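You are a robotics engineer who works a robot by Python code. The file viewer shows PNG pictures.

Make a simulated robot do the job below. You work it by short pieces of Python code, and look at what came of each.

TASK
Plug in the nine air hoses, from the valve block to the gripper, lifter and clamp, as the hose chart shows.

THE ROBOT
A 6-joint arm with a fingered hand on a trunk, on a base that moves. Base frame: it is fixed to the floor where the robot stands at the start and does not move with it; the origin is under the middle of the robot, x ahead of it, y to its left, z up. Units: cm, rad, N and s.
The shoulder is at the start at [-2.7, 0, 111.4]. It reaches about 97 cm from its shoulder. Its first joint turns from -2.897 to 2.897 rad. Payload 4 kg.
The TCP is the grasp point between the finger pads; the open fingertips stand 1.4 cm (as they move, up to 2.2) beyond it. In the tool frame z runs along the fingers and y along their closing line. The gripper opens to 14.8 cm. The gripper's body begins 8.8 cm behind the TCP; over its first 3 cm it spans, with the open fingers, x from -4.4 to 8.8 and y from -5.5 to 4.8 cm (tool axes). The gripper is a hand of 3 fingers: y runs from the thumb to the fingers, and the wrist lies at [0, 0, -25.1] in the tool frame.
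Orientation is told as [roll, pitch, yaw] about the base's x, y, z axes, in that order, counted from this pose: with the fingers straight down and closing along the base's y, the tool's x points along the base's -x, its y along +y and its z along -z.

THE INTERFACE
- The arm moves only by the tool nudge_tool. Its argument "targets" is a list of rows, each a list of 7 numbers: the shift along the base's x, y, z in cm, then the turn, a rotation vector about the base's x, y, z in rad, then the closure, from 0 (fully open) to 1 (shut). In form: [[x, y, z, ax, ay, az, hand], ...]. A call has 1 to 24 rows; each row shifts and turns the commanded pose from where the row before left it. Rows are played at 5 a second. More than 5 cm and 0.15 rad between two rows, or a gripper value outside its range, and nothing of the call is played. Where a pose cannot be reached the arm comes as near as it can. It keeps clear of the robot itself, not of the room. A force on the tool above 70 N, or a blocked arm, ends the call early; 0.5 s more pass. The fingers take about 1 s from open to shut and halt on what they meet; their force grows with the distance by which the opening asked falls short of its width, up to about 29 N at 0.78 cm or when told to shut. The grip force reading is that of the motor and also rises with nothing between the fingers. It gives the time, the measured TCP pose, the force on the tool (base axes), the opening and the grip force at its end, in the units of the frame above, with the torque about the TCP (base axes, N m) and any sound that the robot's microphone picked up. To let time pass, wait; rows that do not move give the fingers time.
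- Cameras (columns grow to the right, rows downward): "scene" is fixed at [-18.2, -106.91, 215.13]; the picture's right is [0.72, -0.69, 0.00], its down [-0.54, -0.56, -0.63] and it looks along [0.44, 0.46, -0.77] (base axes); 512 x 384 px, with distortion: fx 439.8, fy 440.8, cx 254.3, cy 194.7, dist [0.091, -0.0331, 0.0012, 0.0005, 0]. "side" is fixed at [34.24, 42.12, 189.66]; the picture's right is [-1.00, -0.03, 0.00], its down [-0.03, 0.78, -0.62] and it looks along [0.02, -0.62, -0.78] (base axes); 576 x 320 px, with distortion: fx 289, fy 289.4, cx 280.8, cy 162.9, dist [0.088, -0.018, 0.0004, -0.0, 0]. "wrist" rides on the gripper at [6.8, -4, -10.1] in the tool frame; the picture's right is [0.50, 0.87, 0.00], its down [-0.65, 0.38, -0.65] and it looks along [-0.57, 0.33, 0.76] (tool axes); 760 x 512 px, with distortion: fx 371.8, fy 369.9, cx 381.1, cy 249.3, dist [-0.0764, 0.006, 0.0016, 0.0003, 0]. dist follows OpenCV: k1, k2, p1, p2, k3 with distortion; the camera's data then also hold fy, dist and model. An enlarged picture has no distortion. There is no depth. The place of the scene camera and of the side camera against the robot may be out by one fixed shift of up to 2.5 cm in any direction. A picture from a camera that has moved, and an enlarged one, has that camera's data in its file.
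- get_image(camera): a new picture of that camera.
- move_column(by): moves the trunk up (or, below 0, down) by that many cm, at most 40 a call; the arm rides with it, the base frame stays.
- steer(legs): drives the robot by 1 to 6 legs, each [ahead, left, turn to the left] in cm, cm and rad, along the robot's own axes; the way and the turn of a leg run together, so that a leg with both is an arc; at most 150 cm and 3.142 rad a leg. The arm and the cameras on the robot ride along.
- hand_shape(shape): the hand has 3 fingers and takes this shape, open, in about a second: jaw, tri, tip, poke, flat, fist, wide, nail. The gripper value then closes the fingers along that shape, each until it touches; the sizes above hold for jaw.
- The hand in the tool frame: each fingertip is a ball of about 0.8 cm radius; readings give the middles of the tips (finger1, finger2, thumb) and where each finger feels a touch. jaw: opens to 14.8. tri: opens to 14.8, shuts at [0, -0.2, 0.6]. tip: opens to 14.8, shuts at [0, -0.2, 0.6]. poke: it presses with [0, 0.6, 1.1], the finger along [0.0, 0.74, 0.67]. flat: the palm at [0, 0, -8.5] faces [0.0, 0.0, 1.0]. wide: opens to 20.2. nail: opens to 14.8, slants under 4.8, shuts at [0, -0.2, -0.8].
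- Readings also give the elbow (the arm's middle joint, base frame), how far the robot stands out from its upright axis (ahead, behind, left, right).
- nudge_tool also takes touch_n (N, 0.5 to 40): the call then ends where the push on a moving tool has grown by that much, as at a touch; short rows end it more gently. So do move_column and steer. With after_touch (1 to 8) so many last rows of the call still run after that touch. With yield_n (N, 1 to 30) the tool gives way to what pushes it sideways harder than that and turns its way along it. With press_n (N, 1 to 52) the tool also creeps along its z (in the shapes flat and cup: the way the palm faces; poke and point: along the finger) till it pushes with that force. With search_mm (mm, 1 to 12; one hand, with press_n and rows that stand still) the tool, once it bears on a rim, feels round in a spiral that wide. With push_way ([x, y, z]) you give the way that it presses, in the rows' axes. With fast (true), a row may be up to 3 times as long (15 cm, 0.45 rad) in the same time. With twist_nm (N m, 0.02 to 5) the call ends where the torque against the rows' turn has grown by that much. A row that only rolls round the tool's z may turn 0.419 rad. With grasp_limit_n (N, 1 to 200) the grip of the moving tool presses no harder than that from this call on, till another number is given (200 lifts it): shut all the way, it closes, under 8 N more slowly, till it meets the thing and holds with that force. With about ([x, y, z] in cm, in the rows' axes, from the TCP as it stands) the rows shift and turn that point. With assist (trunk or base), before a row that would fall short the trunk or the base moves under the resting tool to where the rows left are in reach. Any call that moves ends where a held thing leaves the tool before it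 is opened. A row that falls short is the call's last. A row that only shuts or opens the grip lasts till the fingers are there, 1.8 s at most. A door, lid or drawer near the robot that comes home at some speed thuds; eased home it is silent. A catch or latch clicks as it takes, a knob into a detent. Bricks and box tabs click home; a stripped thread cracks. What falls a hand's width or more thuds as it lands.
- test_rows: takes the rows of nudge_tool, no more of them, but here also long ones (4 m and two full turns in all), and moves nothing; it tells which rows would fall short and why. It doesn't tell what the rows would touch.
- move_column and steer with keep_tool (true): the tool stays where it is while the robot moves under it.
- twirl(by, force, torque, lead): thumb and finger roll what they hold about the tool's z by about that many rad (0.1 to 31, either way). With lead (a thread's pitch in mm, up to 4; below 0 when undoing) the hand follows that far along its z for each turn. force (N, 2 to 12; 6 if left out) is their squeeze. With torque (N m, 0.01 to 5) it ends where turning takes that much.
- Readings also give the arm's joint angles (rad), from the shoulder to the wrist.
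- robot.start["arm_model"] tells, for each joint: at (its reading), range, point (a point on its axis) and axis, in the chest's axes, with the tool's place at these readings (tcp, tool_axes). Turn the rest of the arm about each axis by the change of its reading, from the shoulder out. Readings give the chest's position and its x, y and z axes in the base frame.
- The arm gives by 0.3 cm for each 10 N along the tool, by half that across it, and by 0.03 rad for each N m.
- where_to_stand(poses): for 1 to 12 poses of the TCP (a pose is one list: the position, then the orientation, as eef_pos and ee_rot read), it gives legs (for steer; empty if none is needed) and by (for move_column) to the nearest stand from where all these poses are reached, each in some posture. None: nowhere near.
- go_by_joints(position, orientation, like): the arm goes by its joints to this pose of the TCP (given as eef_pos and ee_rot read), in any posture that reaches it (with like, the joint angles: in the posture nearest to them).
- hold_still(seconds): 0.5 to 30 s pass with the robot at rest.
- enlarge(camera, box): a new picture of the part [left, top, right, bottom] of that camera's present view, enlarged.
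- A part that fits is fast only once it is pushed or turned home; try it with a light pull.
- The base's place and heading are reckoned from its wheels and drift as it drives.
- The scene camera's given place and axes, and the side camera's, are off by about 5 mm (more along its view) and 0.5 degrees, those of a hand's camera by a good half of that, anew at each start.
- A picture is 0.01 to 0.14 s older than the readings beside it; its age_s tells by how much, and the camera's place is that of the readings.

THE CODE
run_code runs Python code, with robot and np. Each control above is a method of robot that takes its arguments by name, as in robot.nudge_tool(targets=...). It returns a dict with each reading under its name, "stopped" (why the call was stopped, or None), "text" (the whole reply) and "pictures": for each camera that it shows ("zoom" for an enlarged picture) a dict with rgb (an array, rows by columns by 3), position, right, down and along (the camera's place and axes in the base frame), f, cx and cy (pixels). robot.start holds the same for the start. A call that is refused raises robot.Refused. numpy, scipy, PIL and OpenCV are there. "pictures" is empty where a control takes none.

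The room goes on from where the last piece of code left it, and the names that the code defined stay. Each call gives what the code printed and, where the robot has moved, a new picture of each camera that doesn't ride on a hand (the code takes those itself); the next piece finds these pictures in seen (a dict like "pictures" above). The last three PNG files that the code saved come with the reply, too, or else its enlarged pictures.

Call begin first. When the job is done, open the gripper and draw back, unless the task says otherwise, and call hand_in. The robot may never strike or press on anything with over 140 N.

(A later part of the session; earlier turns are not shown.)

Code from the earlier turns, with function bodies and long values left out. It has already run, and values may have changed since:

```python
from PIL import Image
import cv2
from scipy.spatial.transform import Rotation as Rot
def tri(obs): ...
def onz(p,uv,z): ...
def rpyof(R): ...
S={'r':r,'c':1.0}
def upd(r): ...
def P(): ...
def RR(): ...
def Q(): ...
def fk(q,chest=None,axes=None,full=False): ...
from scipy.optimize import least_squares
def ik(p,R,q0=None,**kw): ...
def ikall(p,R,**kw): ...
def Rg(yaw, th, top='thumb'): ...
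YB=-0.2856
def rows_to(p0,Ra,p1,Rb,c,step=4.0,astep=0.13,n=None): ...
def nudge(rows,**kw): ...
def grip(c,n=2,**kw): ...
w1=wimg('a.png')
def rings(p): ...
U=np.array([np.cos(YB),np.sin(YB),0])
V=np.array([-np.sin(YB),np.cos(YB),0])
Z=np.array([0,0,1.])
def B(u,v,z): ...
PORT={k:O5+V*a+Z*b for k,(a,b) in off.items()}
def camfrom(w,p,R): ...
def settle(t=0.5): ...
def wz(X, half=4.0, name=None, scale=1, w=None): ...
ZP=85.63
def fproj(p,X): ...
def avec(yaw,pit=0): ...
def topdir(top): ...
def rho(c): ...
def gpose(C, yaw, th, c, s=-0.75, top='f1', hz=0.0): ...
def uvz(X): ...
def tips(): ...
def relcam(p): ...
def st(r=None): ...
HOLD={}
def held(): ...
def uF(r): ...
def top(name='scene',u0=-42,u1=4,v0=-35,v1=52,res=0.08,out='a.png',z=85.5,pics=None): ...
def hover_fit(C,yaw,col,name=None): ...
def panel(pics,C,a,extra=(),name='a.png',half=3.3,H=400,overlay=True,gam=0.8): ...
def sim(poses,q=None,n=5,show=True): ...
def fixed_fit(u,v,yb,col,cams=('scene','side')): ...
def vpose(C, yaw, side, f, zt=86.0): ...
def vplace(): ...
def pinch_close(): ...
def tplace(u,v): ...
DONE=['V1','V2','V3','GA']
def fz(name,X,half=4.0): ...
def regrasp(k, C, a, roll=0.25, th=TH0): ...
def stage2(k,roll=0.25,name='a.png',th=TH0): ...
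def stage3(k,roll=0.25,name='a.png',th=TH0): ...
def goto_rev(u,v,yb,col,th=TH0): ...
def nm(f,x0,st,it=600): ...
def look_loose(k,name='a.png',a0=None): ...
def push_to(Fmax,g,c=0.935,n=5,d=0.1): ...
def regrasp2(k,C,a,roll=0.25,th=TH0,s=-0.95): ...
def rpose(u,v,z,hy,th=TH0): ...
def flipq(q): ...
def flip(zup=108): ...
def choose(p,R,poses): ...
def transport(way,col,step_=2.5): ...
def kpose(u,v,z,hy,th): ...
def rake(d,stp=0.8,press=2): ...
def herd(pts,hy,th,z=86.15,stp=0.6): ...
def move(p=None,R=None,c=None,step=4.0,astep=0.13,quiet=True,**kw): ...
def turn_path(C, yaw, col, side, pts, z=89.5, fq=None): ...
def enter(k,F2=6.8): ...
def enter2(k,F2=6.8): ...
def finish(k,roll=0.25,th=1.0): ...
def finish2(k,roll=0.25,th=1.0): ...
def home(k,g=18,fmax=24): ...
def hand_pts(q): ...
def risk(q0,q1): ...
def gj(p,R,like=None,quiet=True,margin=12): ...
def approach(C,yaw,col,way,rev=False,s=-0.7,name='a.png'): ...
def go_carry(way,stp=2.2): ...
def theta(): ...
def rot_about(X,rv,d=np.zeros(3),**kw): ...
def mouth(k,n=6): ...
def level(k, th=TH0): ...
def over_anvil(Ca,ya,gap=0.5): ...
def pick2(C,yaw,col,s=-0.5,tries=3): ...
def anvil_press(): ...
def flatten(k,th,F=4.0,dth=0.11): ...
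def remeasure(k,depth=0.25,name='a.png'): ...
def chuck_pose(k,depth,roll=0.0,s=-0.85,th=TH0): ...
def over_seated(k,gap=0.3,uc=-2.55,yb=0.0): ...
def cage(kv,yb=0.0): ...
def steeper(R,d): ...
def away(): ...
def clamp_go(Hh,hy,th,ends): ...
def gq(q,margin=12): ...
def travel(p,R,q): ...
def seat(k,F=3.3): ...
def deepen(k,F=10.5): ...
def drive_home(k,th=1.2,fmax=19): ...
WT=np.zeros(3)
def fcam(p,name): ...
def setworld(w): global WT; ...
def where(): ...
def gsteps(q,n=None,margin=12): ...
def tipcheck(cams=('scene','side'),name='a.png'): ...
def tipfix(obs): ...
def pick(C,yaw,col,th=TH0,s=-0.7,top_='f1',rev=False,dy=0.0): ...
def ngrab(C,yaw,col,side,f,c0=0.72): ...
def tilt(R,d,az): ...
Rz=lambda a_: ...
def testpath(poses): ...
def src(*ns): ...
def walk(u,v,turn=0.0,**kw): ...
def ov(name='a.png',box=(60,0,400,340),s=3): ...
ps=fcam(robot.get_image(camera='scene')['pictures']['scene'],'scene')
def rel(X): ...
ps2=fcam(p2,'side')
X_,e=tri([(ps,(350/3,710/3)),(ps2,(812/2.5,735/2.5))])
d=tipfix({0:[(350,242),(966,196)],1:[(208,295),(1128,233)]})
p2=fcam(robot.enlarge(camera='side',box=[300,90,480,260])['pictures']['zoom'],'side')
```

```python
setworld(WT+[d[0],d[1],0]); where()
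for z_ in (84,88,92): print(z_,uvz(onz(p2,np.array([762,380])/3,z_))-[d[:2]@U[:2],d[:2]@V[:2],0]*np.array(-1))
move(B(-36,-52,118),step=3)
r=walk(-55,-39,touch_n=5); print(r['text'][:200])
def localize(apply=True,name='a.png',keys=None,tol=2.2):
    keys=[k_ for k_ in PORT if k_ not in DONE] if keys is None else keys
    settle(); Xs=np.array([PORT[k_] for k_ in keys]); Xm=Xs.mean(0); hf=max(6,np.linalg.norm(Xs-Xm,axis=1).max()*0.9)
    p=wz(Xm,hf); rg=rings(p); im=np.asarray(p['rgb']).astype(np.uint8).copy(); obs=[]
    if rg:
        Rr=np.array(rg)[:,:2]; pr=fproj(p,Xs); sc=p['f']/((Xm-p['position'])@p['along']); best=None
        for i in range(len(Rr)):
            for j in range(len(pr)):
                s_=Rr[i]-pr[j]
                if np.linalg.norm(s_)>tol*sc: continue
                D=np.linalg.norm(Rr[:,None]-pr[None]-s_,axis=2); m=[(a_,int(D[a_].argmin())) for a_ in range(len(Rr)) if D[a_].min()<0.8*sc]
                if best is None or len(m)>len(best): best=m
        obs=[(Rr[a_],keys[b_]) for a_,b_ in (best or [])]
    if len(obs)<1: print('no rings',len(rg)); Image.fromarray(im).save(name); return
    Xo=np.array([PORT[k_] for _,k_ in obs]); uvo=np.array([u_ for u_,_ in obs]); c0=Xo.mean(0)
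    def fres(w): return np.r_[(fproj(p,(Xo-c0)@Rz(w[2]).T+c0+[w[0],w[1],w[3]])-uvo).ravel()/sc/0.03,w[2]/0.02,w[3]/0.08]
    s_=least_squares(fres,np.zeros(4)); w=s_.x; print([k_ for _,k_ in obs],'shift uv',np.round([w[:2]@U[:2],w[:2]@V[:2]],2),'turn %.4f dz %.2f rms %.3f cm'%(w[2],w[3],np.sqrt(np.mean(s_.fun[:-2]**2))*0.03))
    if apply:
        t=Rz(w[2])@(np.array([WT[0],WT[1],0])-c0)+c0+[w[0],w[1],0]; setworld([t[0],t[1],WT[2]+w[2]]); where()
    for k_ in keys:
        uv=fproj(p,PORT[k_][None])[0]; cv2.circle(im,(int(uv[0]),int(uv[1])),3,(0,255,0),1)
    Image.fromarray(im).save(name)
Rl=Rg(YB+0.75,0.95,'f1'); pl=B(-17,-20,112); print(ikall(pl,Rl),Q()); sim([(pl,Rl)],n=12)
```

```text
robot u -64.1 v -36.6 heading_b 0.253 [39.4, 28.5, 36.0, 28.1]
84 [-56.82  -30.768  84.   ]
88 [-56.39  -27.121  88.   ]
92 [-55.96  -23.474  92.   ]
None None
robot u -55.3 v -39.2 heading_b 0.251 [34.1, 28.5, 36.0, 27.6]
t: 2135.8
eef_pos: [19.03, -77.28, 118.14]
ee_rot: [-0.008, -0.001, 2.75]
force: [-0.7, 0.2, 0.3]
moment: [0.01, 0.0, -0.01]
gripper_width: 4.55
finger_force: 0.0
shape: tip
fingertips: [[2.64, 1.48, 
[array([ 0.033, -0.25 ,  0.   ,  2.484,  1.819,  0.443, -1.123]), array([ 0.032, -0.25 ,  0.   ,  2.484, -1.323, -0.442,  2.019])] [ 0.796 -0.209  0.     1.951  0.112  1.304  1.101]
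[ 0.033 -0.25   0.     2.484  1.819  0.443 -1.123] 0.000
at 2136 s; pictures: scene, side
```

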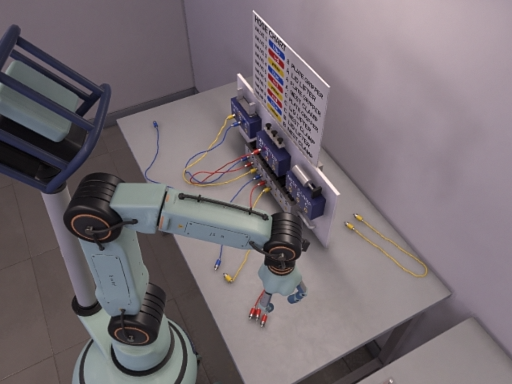

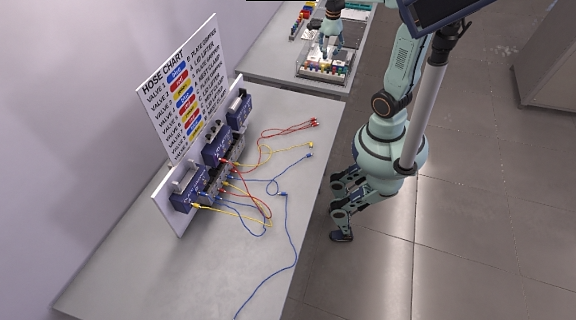

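```python
r=walk(-51.8,-39.5,touch_n=5)
def lookpose(p,Xt):
    best=None
    for th_ in (0.2,0.4,0.6):
        for hy in np.arange(-0.6,1.3,0.3):
            for ro in np.arange(-3.1,3.1,0.3):
                R=Rg(YB+hy,th_,'f1')@Rz(ro); c=camfrom(w1,p,R); dv=Xt-c['position']; dv/=np.linalg.norm(dv); ang=np.arccos(dv@c['along'])
                if ang<0.25:
                    dr=np.linalg.norm(Rot.from_matrix(R@RR().T).as_rotvec())
                    if best is None or dr+2*ang<best[0]: best=(dr+2*ang,R,th_,hy,ro,ang)
    print(best[0],best[2:]); return best[1]
pl=B(-17,-22,112); Rl=lookpose(pl,B(0,-14,96)); q_,w_=sim([(pl,Rl)],n=12)
if w_<0.01:
    grip(0.2,1); move(pl,Rl,step=3); localize()
```

```text
stopped in leg 1: the robot was blocked (the scanner: something stands in the base's way); the commanded pose is now the measured one None
robot u -53.2 v -39.2 heading_b 0.251 [34.2, 28.5, 36.0, 27.6]
2.4974461374833976 (0.6, np.float64(-0.3), np.float64(2.2999999999999967), np.float64(0.23281956277498408))
[-0.512 -0.151  0.     2.188  2.31  -0.837  1.785] 0.433
at 2139 s; pictures: scene, side
```

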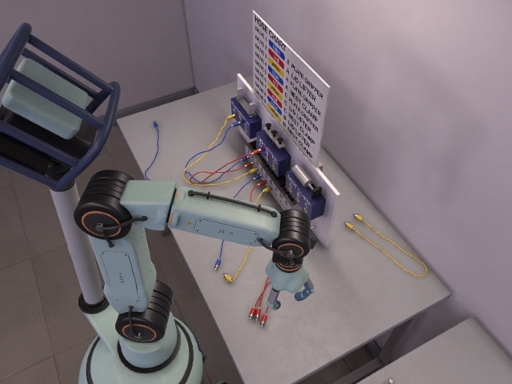

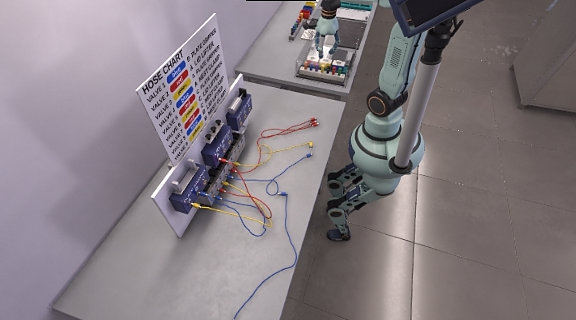

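```python
def lookpose(p,Xt,amax=0.3):
    cand=[]
    b=np.arctan2(p[1]-S['r']['chest position'][1],p[0]-S['r']['chest position'][0])
    for th_ in (0.0,0.2,0.4,0.6):
        for hy in ([0] if th_==0 else [-0.5,0,0.5]):
            for ro in np.arange(-3.1,3.1,0.25):
                R=Rg(b+hy,th_,'f1')@Rz(ro); c=camfrom(w1,p,R); dv=Xt-c['position']; dv/=np.linalg.norm(dv); ang=np.arccos(dv@c['along'])
                if ang<amax: cand.append((np.linalg.norm(Rot.from_matrix(R@RR().T).as_rotvec())+2*ang+th_,R,th_,hy,ro,ang))
    cand.sort(key=lambda t:t[0])
    for c in cand[:25]:
        q_,w_=sim([(p,c[1])],n=10,show=False)
        if w_<0.01 and abs(q_[4]-Q()[4])<1.2: print(c[2:],q_); return c[1]
    print('none',len(cand))
pl=B(-16,-22,110); Rl=lookpose(pl,B(0,-14,96))
if Rl is not None:
    grip(0.2,1); move(pl,Rl,step=3); localize()
```

```text
(0.0, 0, np.float64(-1.6), np.float64(0.2778930527935403)) [-0.185  0.061  0.     1.836 -0.029  1.104 -0.515]
['NC', 'NB', 'NA', 'V9', 'V8', 'V7'] shift uv [-0.45  0.41] turn 0.0176 dz 0.03 rms 0.007 cm
robot u -53.2 v -38.7 heading_b 0.233 [48.4, 28.5, 36.0, 26.0]
at 2145 s; pictures: scene, side, a.png
```

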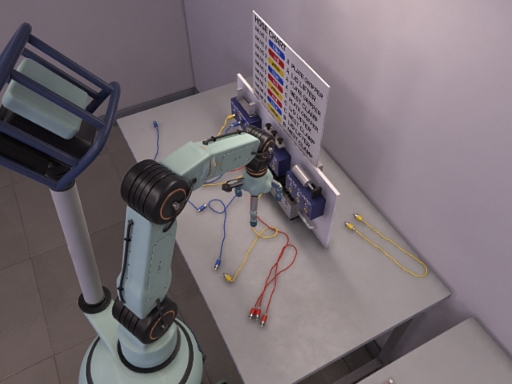

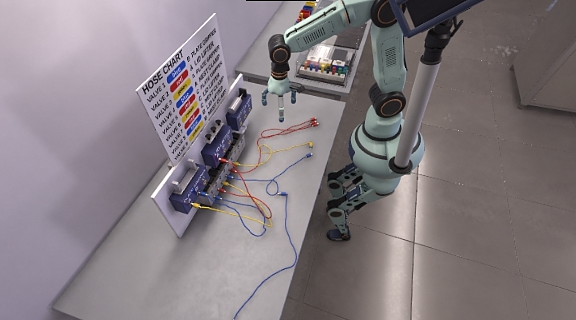

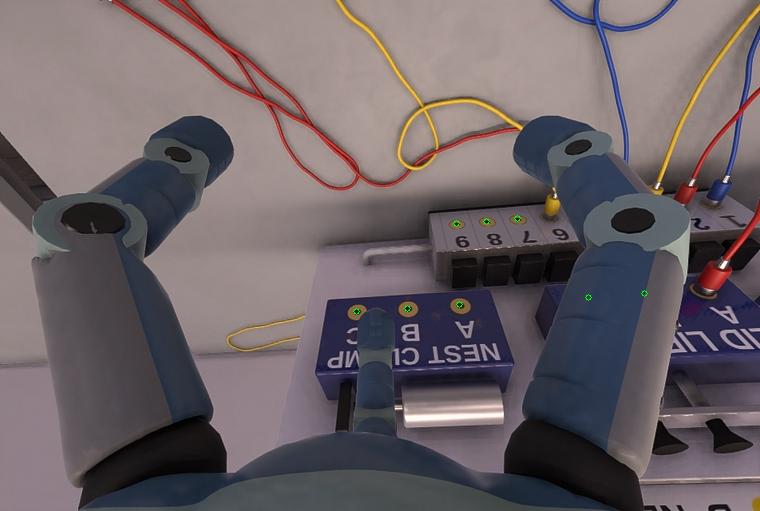

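```python
Cy,yy=fixed_fit(18,-29,1.8,'y',cams=('scene',)); Cy2,yy2=fixed_fit(23,-27.3,1.8,'y',cams=('scene',))
top('scene',-5,33,-66,-15,0.06,'a.png')
def hand_cloud(q,c=0.7):
    p,R,js=fk(q,full=True); L=[]
    for an in np.arange(0,6.28,0.52):
        for z_,r_ in ((-9,5.3),(-12,5.3),(-16,4.5),(-20,4.5),(-25,5.0)): L.append([r_*np.cos(an),r_*np.sin(an),z_])
    for f_n in ('f1','f2','thumb'):
        t=topdir(f_n)
        for z_,r_ in ((0.6,rho(c)+0.8),(-2,rho(c)+3.2),(-5,6.3)): L.append(t*r_+[0,0,z_])
    L+= [[8.8,-3,-10],[7.5,-5.8,-10],[8.8,-5.5,-12],[8.8,-3,-13],[7,-6,-13]]
    pts=p+np.array(L)@R.T
    el=js[3]; wr=p-R[:,2]*25.1
    arm=np.array([el+(wr-el)*t for t in np.linspace(0,1,8)])
    return pts,arm
BOXES=[((5,6.2),(-33,33),(85,108)),((0,5),(-29,29),(99,112)),((5,8.2),(-22,22),(85,150)),((0,5),(-19,19),(85,95.5)),((31,60),(-200,200),(0,300))]
def boxd(X):
    X=np.array([uvz(x_) for x_ in X]); out=np.full(len(X),99.)
    for b in BOXES:
        b=np.array(b); out=np.minimum(out,np.linalg.norm(np.maximum(np.maximum(b[:,0]-X,X-b[:,1]),0),axis=1))
    return out
def clear(q,c=0.7):
    pts,arm=hand_cloud(q,c); return round(float(boxd(pts).min()),1),round(float(boxd(arm).min()-5.5),1)
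for th_ in (0.96,0.8):
  for hy in (1.8,1.6,1.45,1.3):
    for tp in ('thumb','f1'):
        p_,R_=gpose(Cy,YB+hy,th_,0.84,top=tp); b=-np.arctan2(p_[1]-S['r']['chest position'][1],p_[0]-S['r']['chest position'][0])
        so=ikall(p_,R_)
        print(th_,hy,tp,[(np.round(q_,2).tolist(),clear(q_)) for q_ in so[:2]])
p_,R_=vpose(Cy,yy,1,'f1'); print('vertical',ikall(p_,R_)); print(S['r']['chest position'],uvz(S['r']['chest position']))
```

```text
fixed fit [ 17.538 -29.266  85.63 ] yaw_b 1.86 err 0.05
fixed fit [ 22.52  -27.778  85.63 ] yaw_b 1.88 err 0.06
0.96 1.8 thumb []
0.96 1.8 f1 []
0.96 1.6 thumb []
0.96 1.6 f1 []
0.96 1.45 thumb []
0.96 1.45 f1 []
0.96 1.3 thumb [([0.38, 1.2, 0.0, 0.79, -2.01, -1.19, -2.0], (4.5, 9.8)), ([0.38, 1.2, 0.0, 0.79, 1.13, 1.19, 1.14], (4.5, 9.8))]
0.96 1.3 f1 [([0.38, 1.21, 0.0, 0.79, 1.13, 1.19, -0.96], (1.2, 9.8)), ([0.38, 1.21, 0.0, 0.79, -2.01, -1.19, 2.19], (1.2, 9.8))]
0.8 1.8 thumb []
0.8 1.8 f1 []
0.8 1.6 thumb []
0.8 1.6 f1 []
0.8 1.45 thumb [([0.35, 1.35, 0.0, 0.4, -2.27, -1.36, -1.8], (5.4, 8.0)), ([0.35, 1.35, 0.0, 0.39, 0.87, 1.37, 1.35], (5.4, 8.0))]
0.8 1.45 f1 [([0.35, 1.35, 0.0, 0.39, 0.87, 1.37, -0.75], (1.8, 8.0)), ([0.35, 1.35, 0.0, 0.39, -2.27, -1.37, 2.39], (1.8, 8.0))]
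0.8 1.3 thumb [([0.34, 1.16, 0.0, 0.79, -2.18, -1.13, -1.88], (4.5, 7.5)), ([0.35, 1.16, 0.0, 0.79, 0.96, 1.13, 1.27], (4.5, 7.5))]
0.8 1.3 f1 [([0.35, 1.16, 0.0, 0.79, 0.96, 1.13, -0.83], (1.0, 7.5)), ([0.34, 1.16, 0.0, 0.79, -2.18, -1.13, 2.31], (1.0, 7.5))]
vertical []
[-7.65, -55.13, 111.76] [-58.849 -39.98  111.76 ]
at 2145 s; pictures: a.png
```

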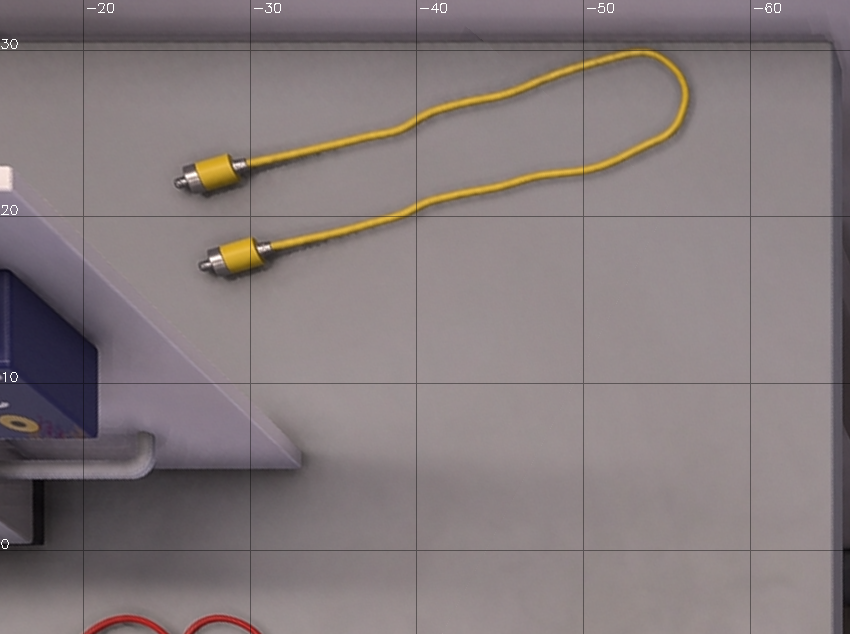

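```python
def simc(poses,n=8,c=0.7):
    q=Q(); p0,Ra=fk(q); ok=True
    for p1,Rb in poses:
        rv=Rot.from_matrix(Rb@Ra.T).as_rotvec(); w=0; cl=[99,99]; dq=0
        for t in np.linspace(0,1,n+1)[1:]:
            qn,e=ik(p0+(p1-p0)*t,Rot.from_rotvec(rv*t).as_matrix()@Ra,q); dq=max(dq,np.abs(qn-q).max()); q=qn; w=max(w,e); cl=np.minimum(cl,clear(q,c))
        print(np.round(q,2),'err %.3f dq %.2f'%(w,dq),'clear',cl); p0,Ra=p1,Rb; ok&=(w<0.01 and min(cl)>2)
    return ok
THY,HY=0.85,1.38
pg,Rp=gpose(Cy,YB+HY,THY,0.84,top='thumb'); ay=avec(YB+HY)
way=[(B(-17,-40,108),Rz(-1.3)@RR()),(B(-8,-46,104),Rg(YB+1.0,0.5,'thumb')),(B(10,-42,97),Rg(YB+1.3,0.8,'thumb')),(pg+Z*4.5-ay*3,Rp),(pg,Rp)]
ok=simc(way); print(ok,testpath(way)[:200])
```

```text
[ 0.28 -0.03  0.    2.02  0.05  1.02  0.29] err 0.000 dq 0.11 clear [10.  15.5]
[0.65 0.22 0.   1.94 0.75 0.93 1.25] err 0.000 dq 0.13 clear [12.7 23.4]
[0.56 0.84 0.   1.16 0.94 1.26 1.1 ] err 0.000 dq 0.14 clear [ 6.9 20.3]
[0.41 1.16 0.   0.69 0.95 1.31 1.26] err 0.000 dq 0.09 clear [ 5.1 11.3]
[0.36 1.25 0.   0.63 0.97 1.25 1.26] err 0.000 dq 0.01 clear [5.  8.5]
True every row is in reach
fingertips at the last pose, as now bent (base frame): [[72.9, -70.2, 83.8], [62.5, -65.0, 83.8], [70.7, -61.6, 91.3]]
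at 2145 s; pictures: scene, side
```

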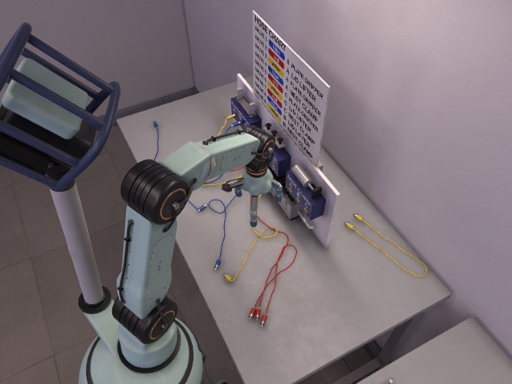

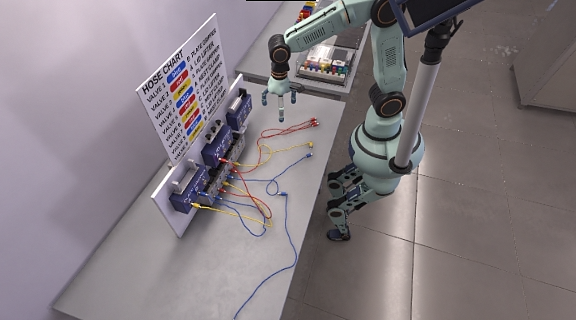

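```python
grip(0.65,1)
for i,w_ in enumerate(way[:4]):
    r=move(*w_,step=3 if i<3 else 1.5,astep=0.11,**({} if i<3 else dict(touch_n=5)))
    if r['stopped']: break
print(Q(),S['r']['chest position'],clear(Q()))
Cy,yy,e=hover_fit(Cy,yy,'y','a.png')
```

```text
[0.403 1.148 0.    0.709 0.955 1.293 1.248] [-7.63, -55.12, 111.76] (5.2, 11.1)
plug uvz [ 17.308 -29.246  85.63 ] yaw_b 1.86 err 0.045
at 2161 s; pictures: scene, side, a.png
```

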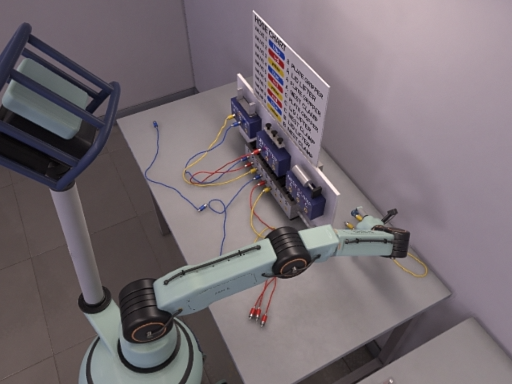

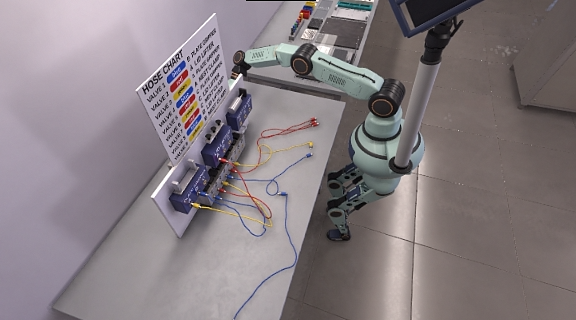

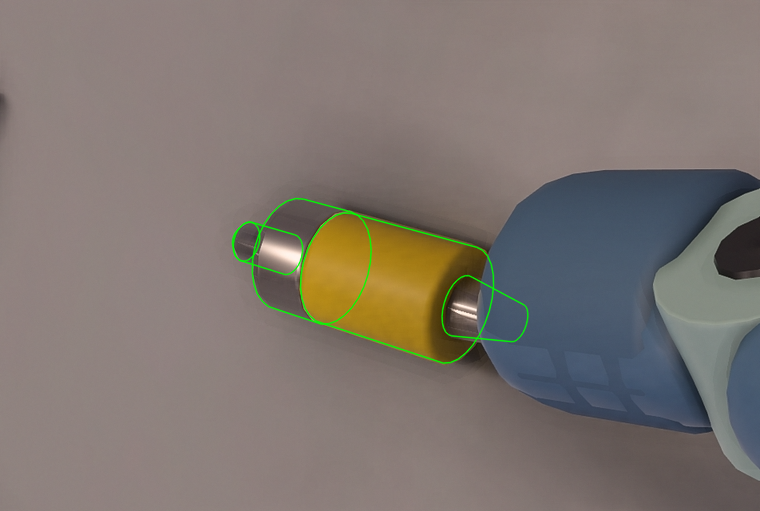

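```python
ya=YB+HY+0.03
p_,R_=gpose(Cy,ya,THY,0.82,s=-0.25,hz=0.3,top='thumb')
r=move(p_+Z*1.6,R_,c=0.76,step=1.2); grip(0.785)
for t in range(2):
    r=nudge(rows_to(P(),RR(),p_-Z*0.6,R_,0.785,step=0.25),touch_n=2.5); z0=tips()[:,2]; print('touch at tips z',z0,r.get('touch'),r['stopped'])
    if r.get('touch') or np.sort(z0)[0]<86.2: break
if np.sort(z0)[0]<86.2 and r['stopped']:
    r=nudge([[0,0,0,0,0,0,0.815]]*4,press_n=4,push_way=[0,0,-1],grasp_limit_n=4.5)
    pinch_close(); print(tips()[:,2])
    HOLD['C']=RR().T@(Cy-P()); HOLD['a']=RR().T@avec(ya); HOLD['col']='y'; HOLD['z']=P()[2]
    r=move(P()+Z*1.2,step=0.4); settle(); st()
C_,a_=held(); panel([fz('scene',C_,5),relcam(wz(C_,4))],C_,a_,name='a.png',half=4)
```

```text
touch at tips z [85.689 85.77  88.396] [[2.11, 1.81, 1.28], [-2.27, 1.78, 1.14], None] stopped in row 8: the force on the tool changed by as much as was asked; the commanded pose now lies on the row's line, as far along as the tool got
pos=[68.55, -65.47, 86.3] F=[-0.54, -0.68, 5.3] w=2.29 gf=4.9 tips=[[1.43, 0.38, 0.42], [-1.4, 0.36, 0.37], [-0.04, -1.55, 0.36]] touch=[[1.03, 0.77, 0.58], [-1.32, 0.65, 0.76], None]
[85.746 85.777 87.232]
pos=[68.65, -65.48, 87.55] F=[-0.15, -0.09, -0.19] w=2.29 gf=3.7 tips=[[1.43, 0.67, 0.43], [-1.39, 0.52, 0.36], [-0.04, -1.55, 0.36]] touch=[[0.79, 0.77, 0.39], [-0.82, 0.6, 0.64], None]
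at 2185 s; pictures: scene, side, a.png
```

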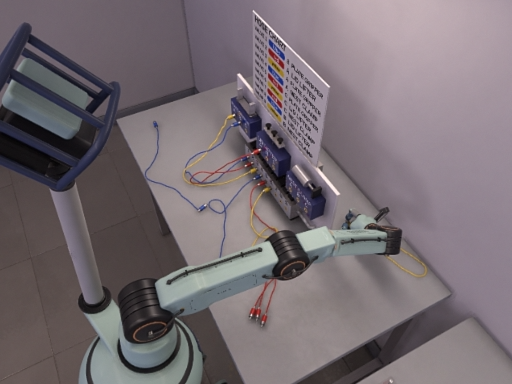

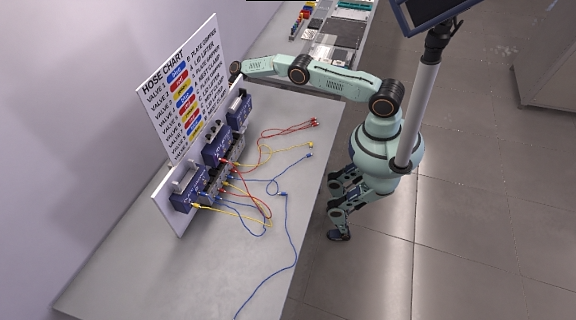

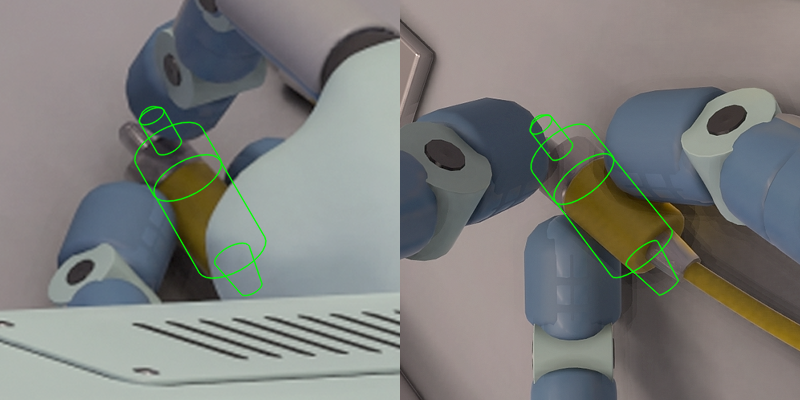

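```python
zc=held()[0][2]
def ypose(u,v,z,hy,th=THY):
    R=Rg(YB+hy,th,'thumb'); return B(u,v,z)-R@HOLD['C'],R
way=[ypose(14.5,-32.5,zc,1.45),ypose(11,-38,zc,1.5),ypose(4,-42,zc,1.6,0.8),ypose(-4,-45,zc,1.7,0.75)]
if simc(way,c=0.9):
    for w_ in way:
        r=move(*w_,step=1.2,astep=0.06); print(uF(r).round(1),r['finger_force'],r['gripper_width'])
        if r['stopped'] or r['gripper_width']<1.0 or r['finger_force']<0.8: break
settle(); st(); C_,a_=held(); panel([fz('scene',C_,5),relcam(wz(C_,4))],C_,a_,name='a.png',half=4)
```

```text
[0.41 1.17 0.   0.78 0.96 1.3  1.13] err 0.000 dq 0.03 clear [4.4 8.5]
[0.49 1.12 0.   0.89 0.93 1.35 1.  ] err 0.000 dq 0.02 clear [ 4.5 11.7]
[0.56 0.99 0.   1.18 0.84 1.34 0.79] err 0.000 dq 0.04 clear [ 5.1 16.5]
[0.63 0.85 0.   1.46 0.75 1.28 0.6 ] err 0.000 dq 0.04 clear [ 7.7 20.4]
[ 1.3  0.4 -0.4] 4.8 2.29
[-0.2  0.1  0. ] 4.1 2.28
[-0.6  0.   0. ] 4.3 2.28
[-0.2  1.1 -0.5] 4.8 2.28
pos=[43.89, -74.52, 87.24] F=[0.06, 0.3, -0.07] w=2.28 gf=4.6 tips=[[1.43, 0.67, 0.43], [-1.39, 0.52, 0.36], [-0.04, -1.55, 0.36]] touch=[[0.77, 0.77, 0.37], [-0.81, 0.55, 0.61], None]
at 2197 s; pictures: scene, side, a.png
```

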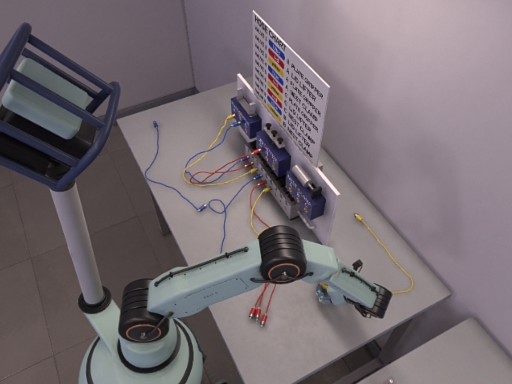

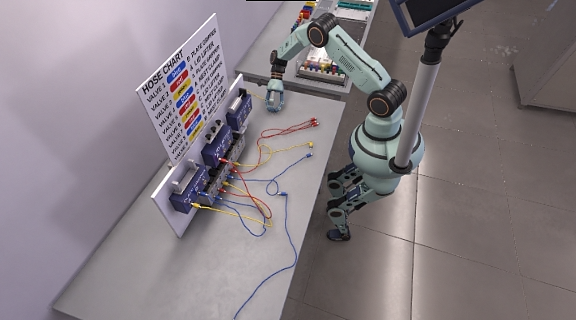

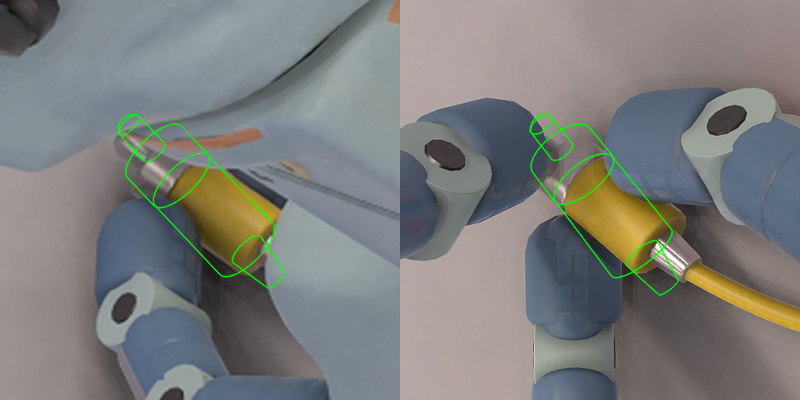

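```python
Cy,yy=tplace(-4,-45); Cy,yy,e=hover_fit(Cy,yy+0.2,'y','c.png'); move(P()+Z*8,step=3)
upd(robot.hand_shape(shape='nail')); S['c']=0.0; grip(0.55,1)
for side in (1,-1):
    for f_n in ('f1','thumb','f2'):
        p_,R_=vpose(Cy,yy,side,f_n); q_,w_=sim([(p_+Z*10,R_)],n=10,show=False); print(side,f_n,np.round(q_,2),'%.3f'%w_)
top('scene',-42,33,-66,-10,0.08,'a.png')
```

```text
pos=[43.77, -74.8, 86.7] F=[-0.1, -0.2, 0.1] w=2.28 gf=4.8 tips=[[1.4, 0.6, 0.42], [-1.39, 0.52, 0.36], [-0.04, -1.55, 0.36]] touch=[[0.77, 0.86, 0.41], [-0.79, 0.58, 0.53], None] STOP stopped in row 7: the force on the tool changed by as much as was aske
plug uvz [ -4.134 -45.014  85.63 ] yaw_b 2.45 err 0.019
1 f1 [0.39 0.43 0.   1.72 0.16 0.86 3.  ] 0.086
1 thumb [ 0.35  0.43  0.    1.7   0.06  0.88 -1.03] 0.000
1 f2 [0.35 0.43 0.   1.7  0.06 0.88 1.06] 0.000
-1 f1 [ 0.36  0.42  0.    1.72  0.07  0.87 -0.  ] 0.000
-1 thumb [0.36 0.42 0.   1.72 0.07 0.87 2.09] 0.000
-1 f2 [0.48 0.3  0.   2.17 1.11 0.31 3.  ] 0.490
at 2210 s; pictures: scene, side, c.png, a.png
```

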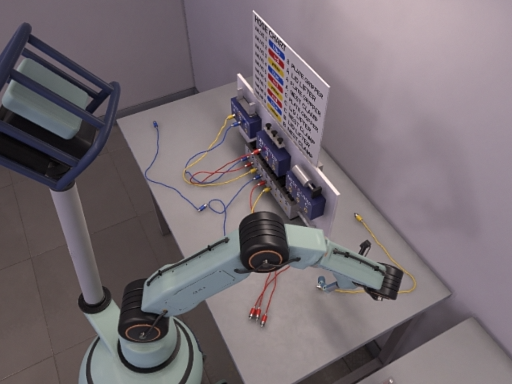

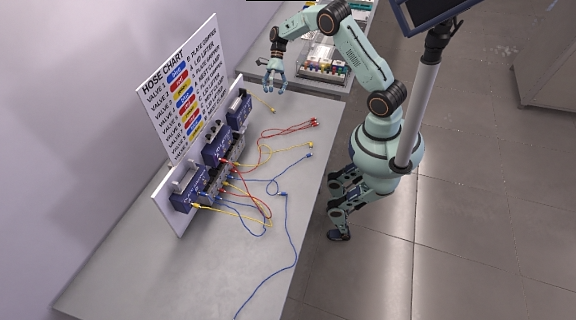

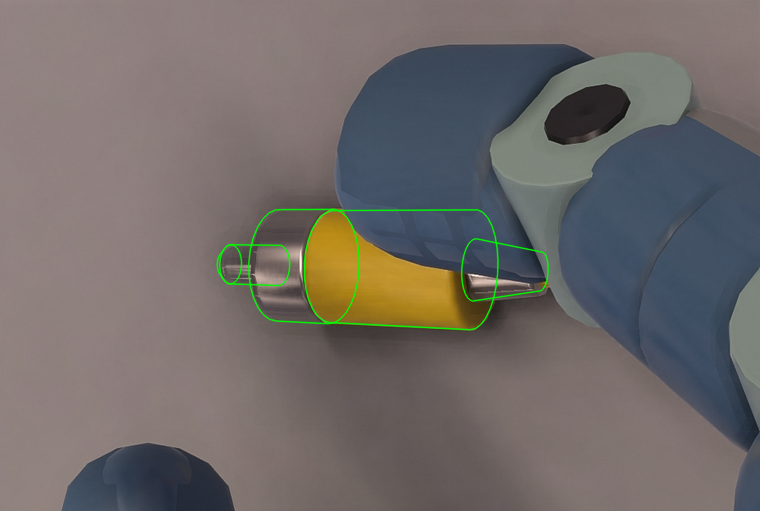

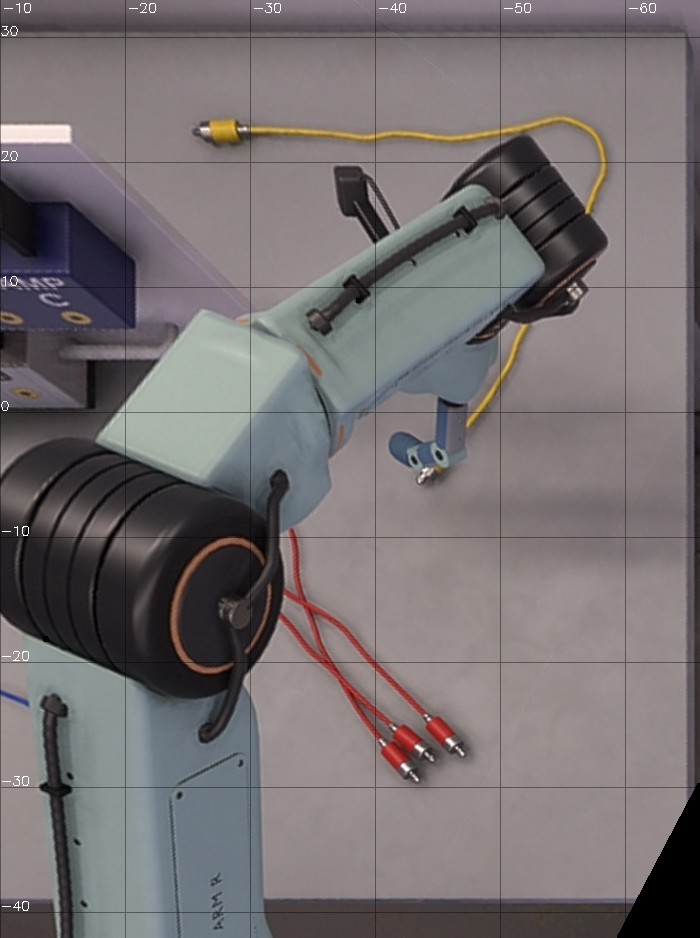

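```python
p_,R_=vpose(Cy,yy,-1,'f1')
move(p_+Z*10,R_,step=3); move(p_+Z*3.2,R_,c=0.55,step=2.5); Cy,yy,e=hover_fit(Cy,yy,'y','c.png')
ok=ngrab(Cy,yy,'y',-1,'f1'); print(ok)
C_,a_=held(); panel([fz('side',C_,5),relcam(wz(C_,4))],C_,a_,name='a.png',half=4)
Rv=RR().copy()
way=[(B(-10,-50,96),Rz(0.2)@Rv),(B(-16,-56,112),Rz(0.3)@Rv),(B(-18,-58,128),Rz(0.3)@Rv)]
simc(way); print(testpath(way)[:200])
```

```text
plug uvz [ -4.034 -45.127  85.63 ] yaw_b 2.45 err 0.021
touch [85.797 85.791 85.723] [None, [-1.93, 1.38, -0.02], None]
pos=[43.29, -75.02, 84.84] F=[0.09, -0.07, 2.41] w=2.32 gf=4.7 tips=[[1.4, 0.91, -0.88], [-1.26, 0.63, -1.02], [0.02, -2.22, -0.88]] touch=[[0.84, 0.71, -0.71], [-0.83, 0.8, -0.93], [0.06, -1.86, -0.7]]
[85.721 85.861 85.718]
pos=[43.33, -75.17, 87.13] F=[0.2, -0.07, -0.17] w=1.86 gf=3.6 tips=[[1.32, 0.69, -0.92], [-1.25, 0.64, -0.75], [-0.08, -1.99, -0.88]] touch=[[0.85, 0.52, -0.86], [-0.8, 0.73, -0.78], [0.1, -1.32, -0.92]]
True
[ 0.48  0.34  0.    1.9   0.1   0.78 -0.34] err 0.000 dq 0.04 clear [10.2 11.9]
[ 0.69  0.06  0.    1.82  0.1   1.16 -0.62] err 0.000 dq 0.05 clear [17.7 21.2]
[ 0.8   0.    0.    1.43  0.1   1.61 -0.69] err 0.000 dq 0.06 clear [26.  34.8]
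every row is in reach
fingertips at the last pose, as now bent (base frame): [[27.6, -82.3, 128.9], [27.2, -84.8, 128.9], [24.7, -83.2, 128.9]]
at 2222 s; pictures: scene, side, c.png, a.png
```

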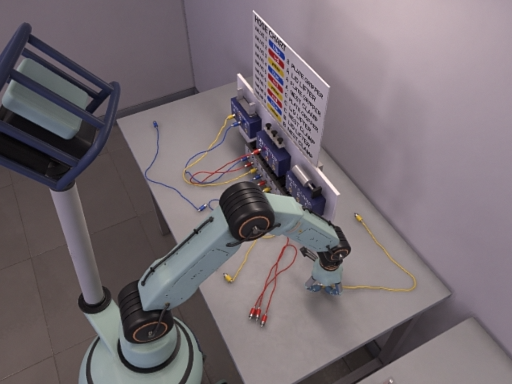

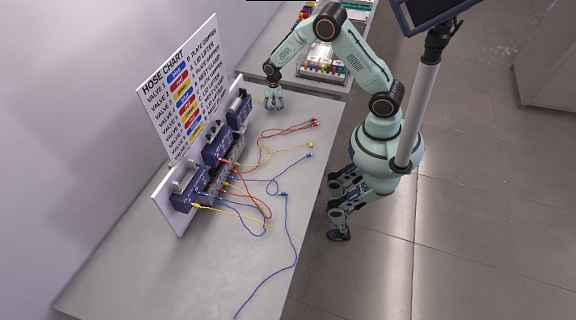

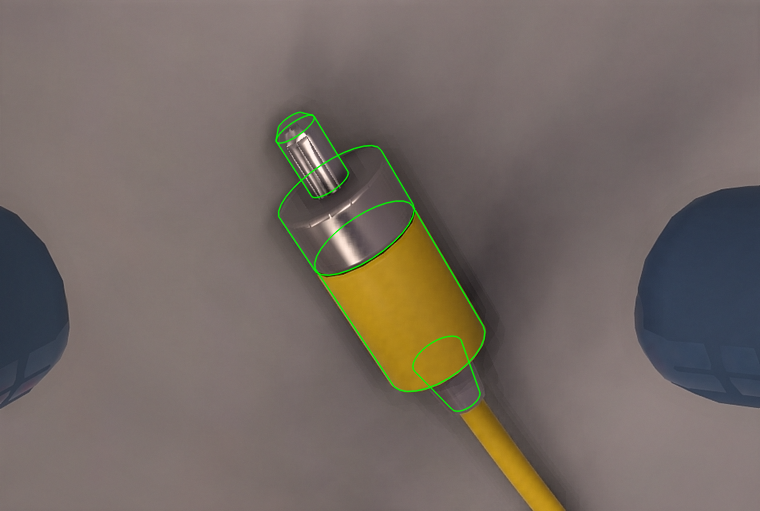

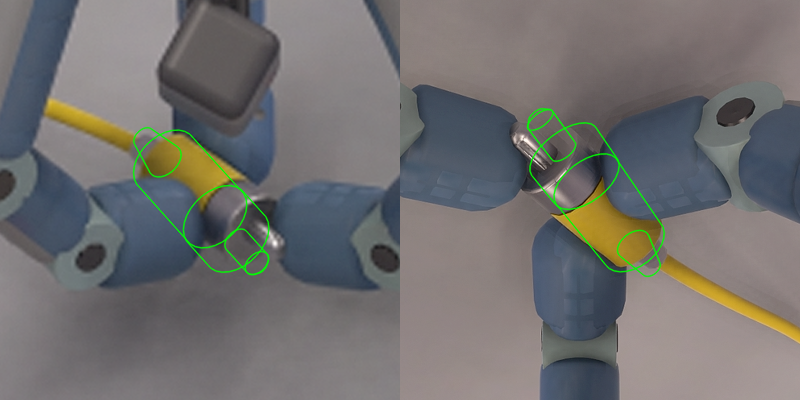

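```python
Cy,yy=vplace(); move(P(),c=0.55); Cy,yy,e=hover_fit(Cy,yy+0.15,'y','c.png')
ok=ngrab(Cy-avec(yy)*0.25,yy,'y',-1,'f1'); print(ok); HOLD['C']=HOLD['C']+HOLD['a']*0.25
C_,a_=held(); panel([fz('side',C_,5),relcam(wz(C_,4))],C_,a_,name='a.png',half=4)
```

```text
down 0.0
plug uvz [ -3.89  -45.362  85.63 ] yaw_b 2.62 err 0.022
touch [85.791 85.841 85.827] [[2.07, 1.11, 0.03], None, None]
pos=[43.68, -75.71, 85.01] F=[-0.33, -0.04, 2.51] w=2.03 gf=4.7 tips=[[1.49, 0.93, -0.8], [-1.46, 0.75, -0.82], [-0.06, -1.99, -0.82]] touch=[[0.98, 0.48, -0.57], [-0.86, 0.71, -0.42], [0.45, -1.58, -0.58]]
[85.811 85.831 85.828]
pos=[43.64, -75.64, 87.22] F=[-0.02, 0.36, 0.14] w=1.91 gf=2.9 tips=[[1.56, 0.85, -0.93], [-1.35, 0.66, -0.92], [-0.03, -1.66, -0.91]] touch=[[0.95, 0.41, -0.85], [-0.77, 0.63, -0.89], [0.41, -1.47, -0.9]]
True
at 2236 s; pictures: scene, side, c.png, a.png
```

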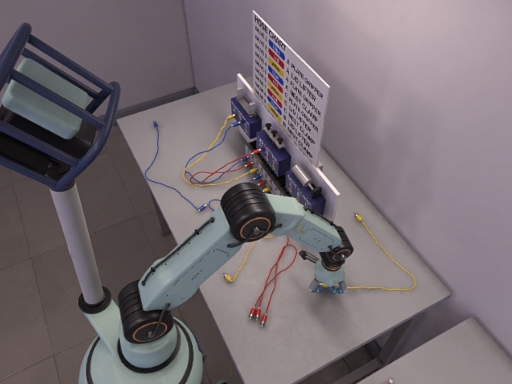

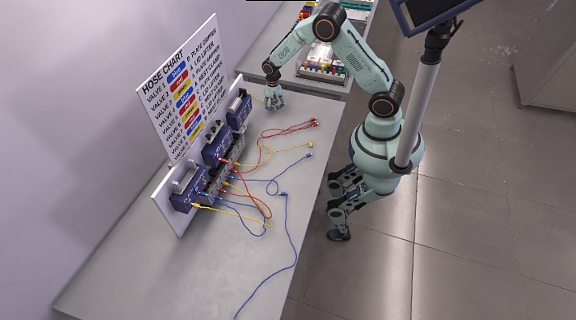

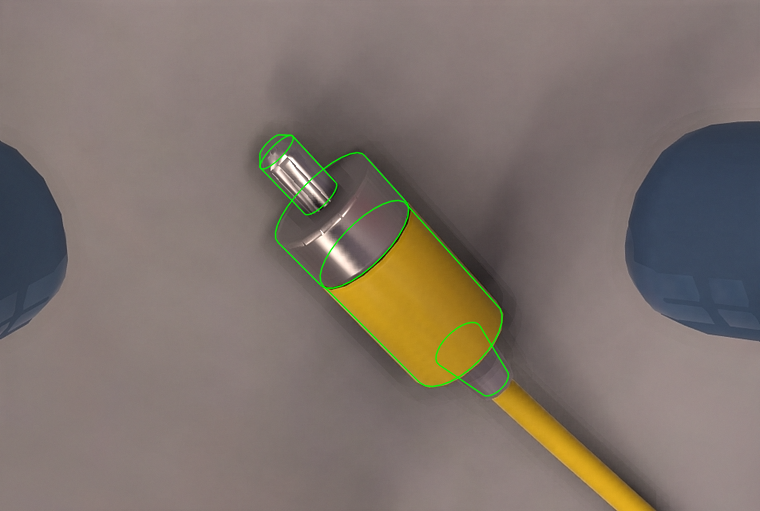

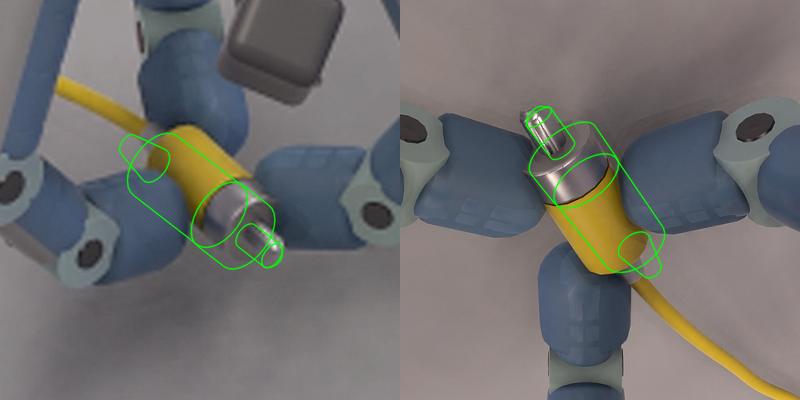

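```python
Rv=RR().copy(); grip(1.0,2,grasp_limit_n=6)
way=[(B(-10,-52,96),Rz(0.1)@Rv),(B(-16,-58,110),Rz(0.1)@Rv),(B(-18,-60,126),Rz(0.1)@Rv)]
for w_ in way:
    r=move(*w_,step=1.3); print(r['finger_force'],r['gripper_width'])
    if r['stopped'] or r['gripper_width']<1.2: break
settle(); st()
p=robot.enlarge(camera='side',box=[200,20,380,160])['pictures']['zoom']; Image.fromarray(np.asarray(p['rgb']).astype(np.uint8)).resize((1152,640),Image.LANCZOS).save('b.png')
ov('a.png',(200,150,480,384))
```

```text
4.3 1.76
4.0 1.76
4.2 1.76
pos=[26.1, -85.31, 125.79] F=[0.02, 0.25, -0.17] w=1.76 gf=4.1 tips=[[1.4, 0.81, -0.77], [-1.32, 0.69, -0.79], [-0.03, -1.66, -0.91]] touch=[[0.92, 0.39, -0.84], [-0.83, 0.6, -0.77], [0.33, -1.33, -0.91]]
at 2247 s; pictures: scene, side, b.png, a.png
```

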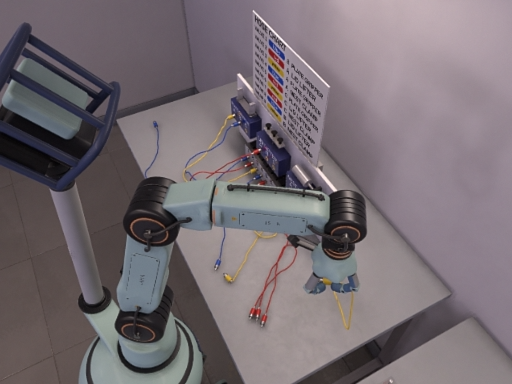

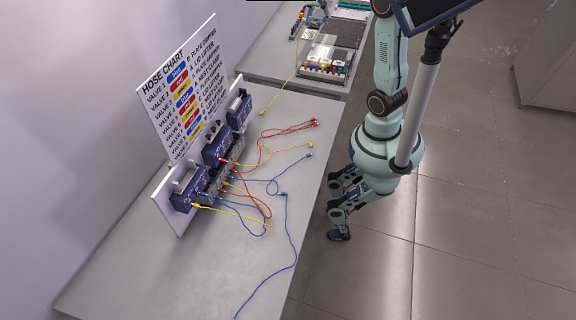

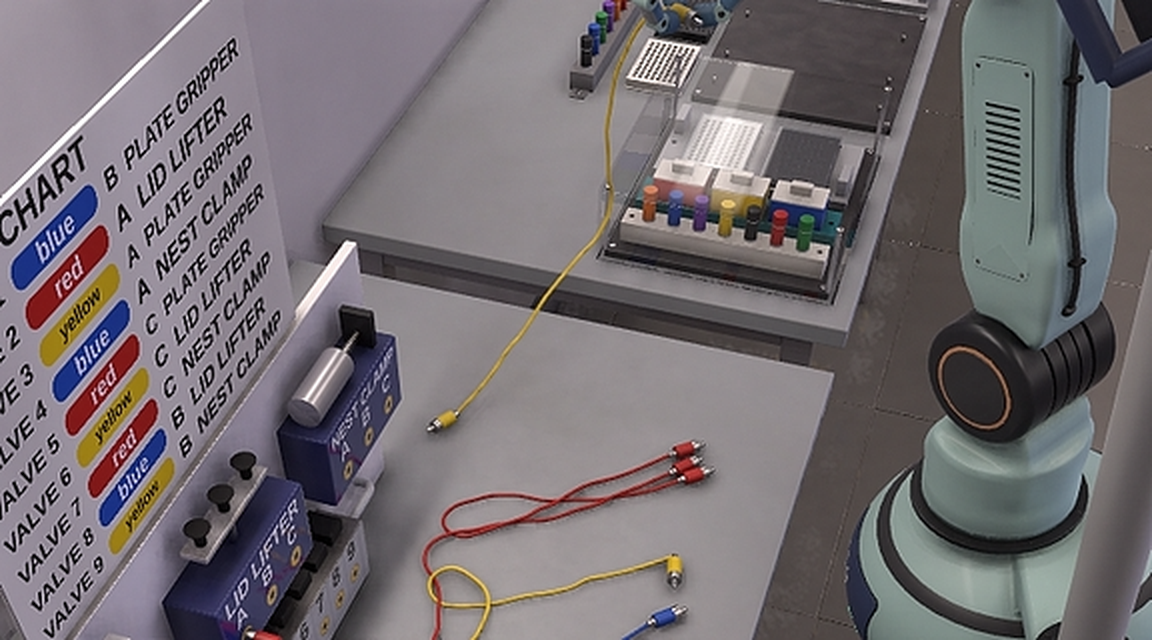

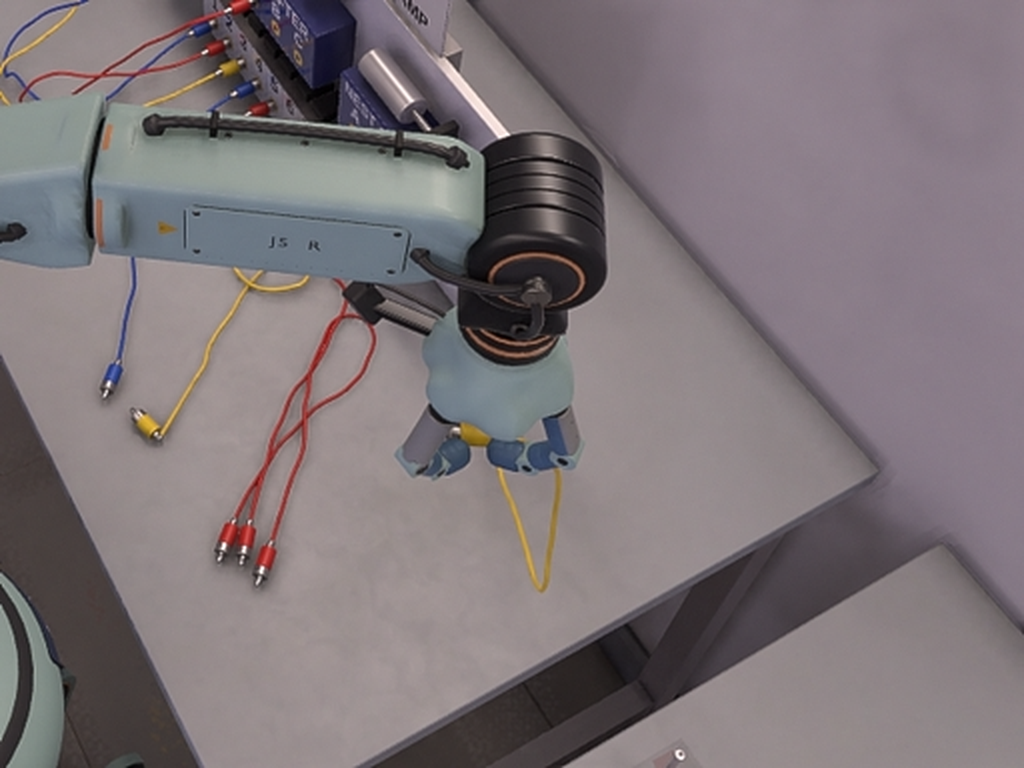

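```python
way=[(B(-20,-57,122),Rz(-1.3)@Rv),(B(-20,-56,114),Rz(-2.5)@Rv),(B(-10,-56,105),Rz(-2.6)@Rv)]
simc(way); print(testpath(way)[:100])
for w_ in way:
    r=move(*w_,step=1.3,astep=0.1); print(r['finger_force'],r['gripper_width'])
    if r['stopped'] or r['gripper_width']<1.2: break
settle(); st()
def sv(name='b.png',box=(200,40,380,160)):
    p=robot.enlarge(camera='side',box=list(box))['pictures']['zoom']; Image.fromarray(np.asarray(p['rgb']).astype(np.uint8)).resize((1152,640),Image.LANCZOS).save(name)
sv(); ov('a.png',(200,150,480,384))
```

```text
[ 0.79 -0.07  0.    1.69  0.1   1.42  0.74] err 0.000 dq 0.18 clear [32.  37.5]
[ 0.74 -0.05  0.    1.89  0.1   1.19  1.96] err 0.000 dq 0.15 clear [28.  36.7]
[0.62 0.26 0.   1.74 0.1  1.03 2.17] err 0.000 dq 0.04 clear [22.1 28.5]
every row is in reach
fingertips at the last pose, as now bent (base frame): [[34.8, -85.3, 105.9], 
3.9 1.76
4.5 1.76
5.1 1.76
pos=[35.0, -83.81, 105.11] F=[0.17, -0.3, -0.41] w=1.76 gf=4.1 tips=[[1.4, 0.81, -0.77], [-1.43, 0.61, -0.97], [-0.03, -1.66, -0.91]] touch=[[0.9, 0.43, -0.9], [-0.67, 0.54, -0.76], [0.42, -1.29, -0.94]]
at 2256 s; pictures: scene, side, b.png, a.png
```

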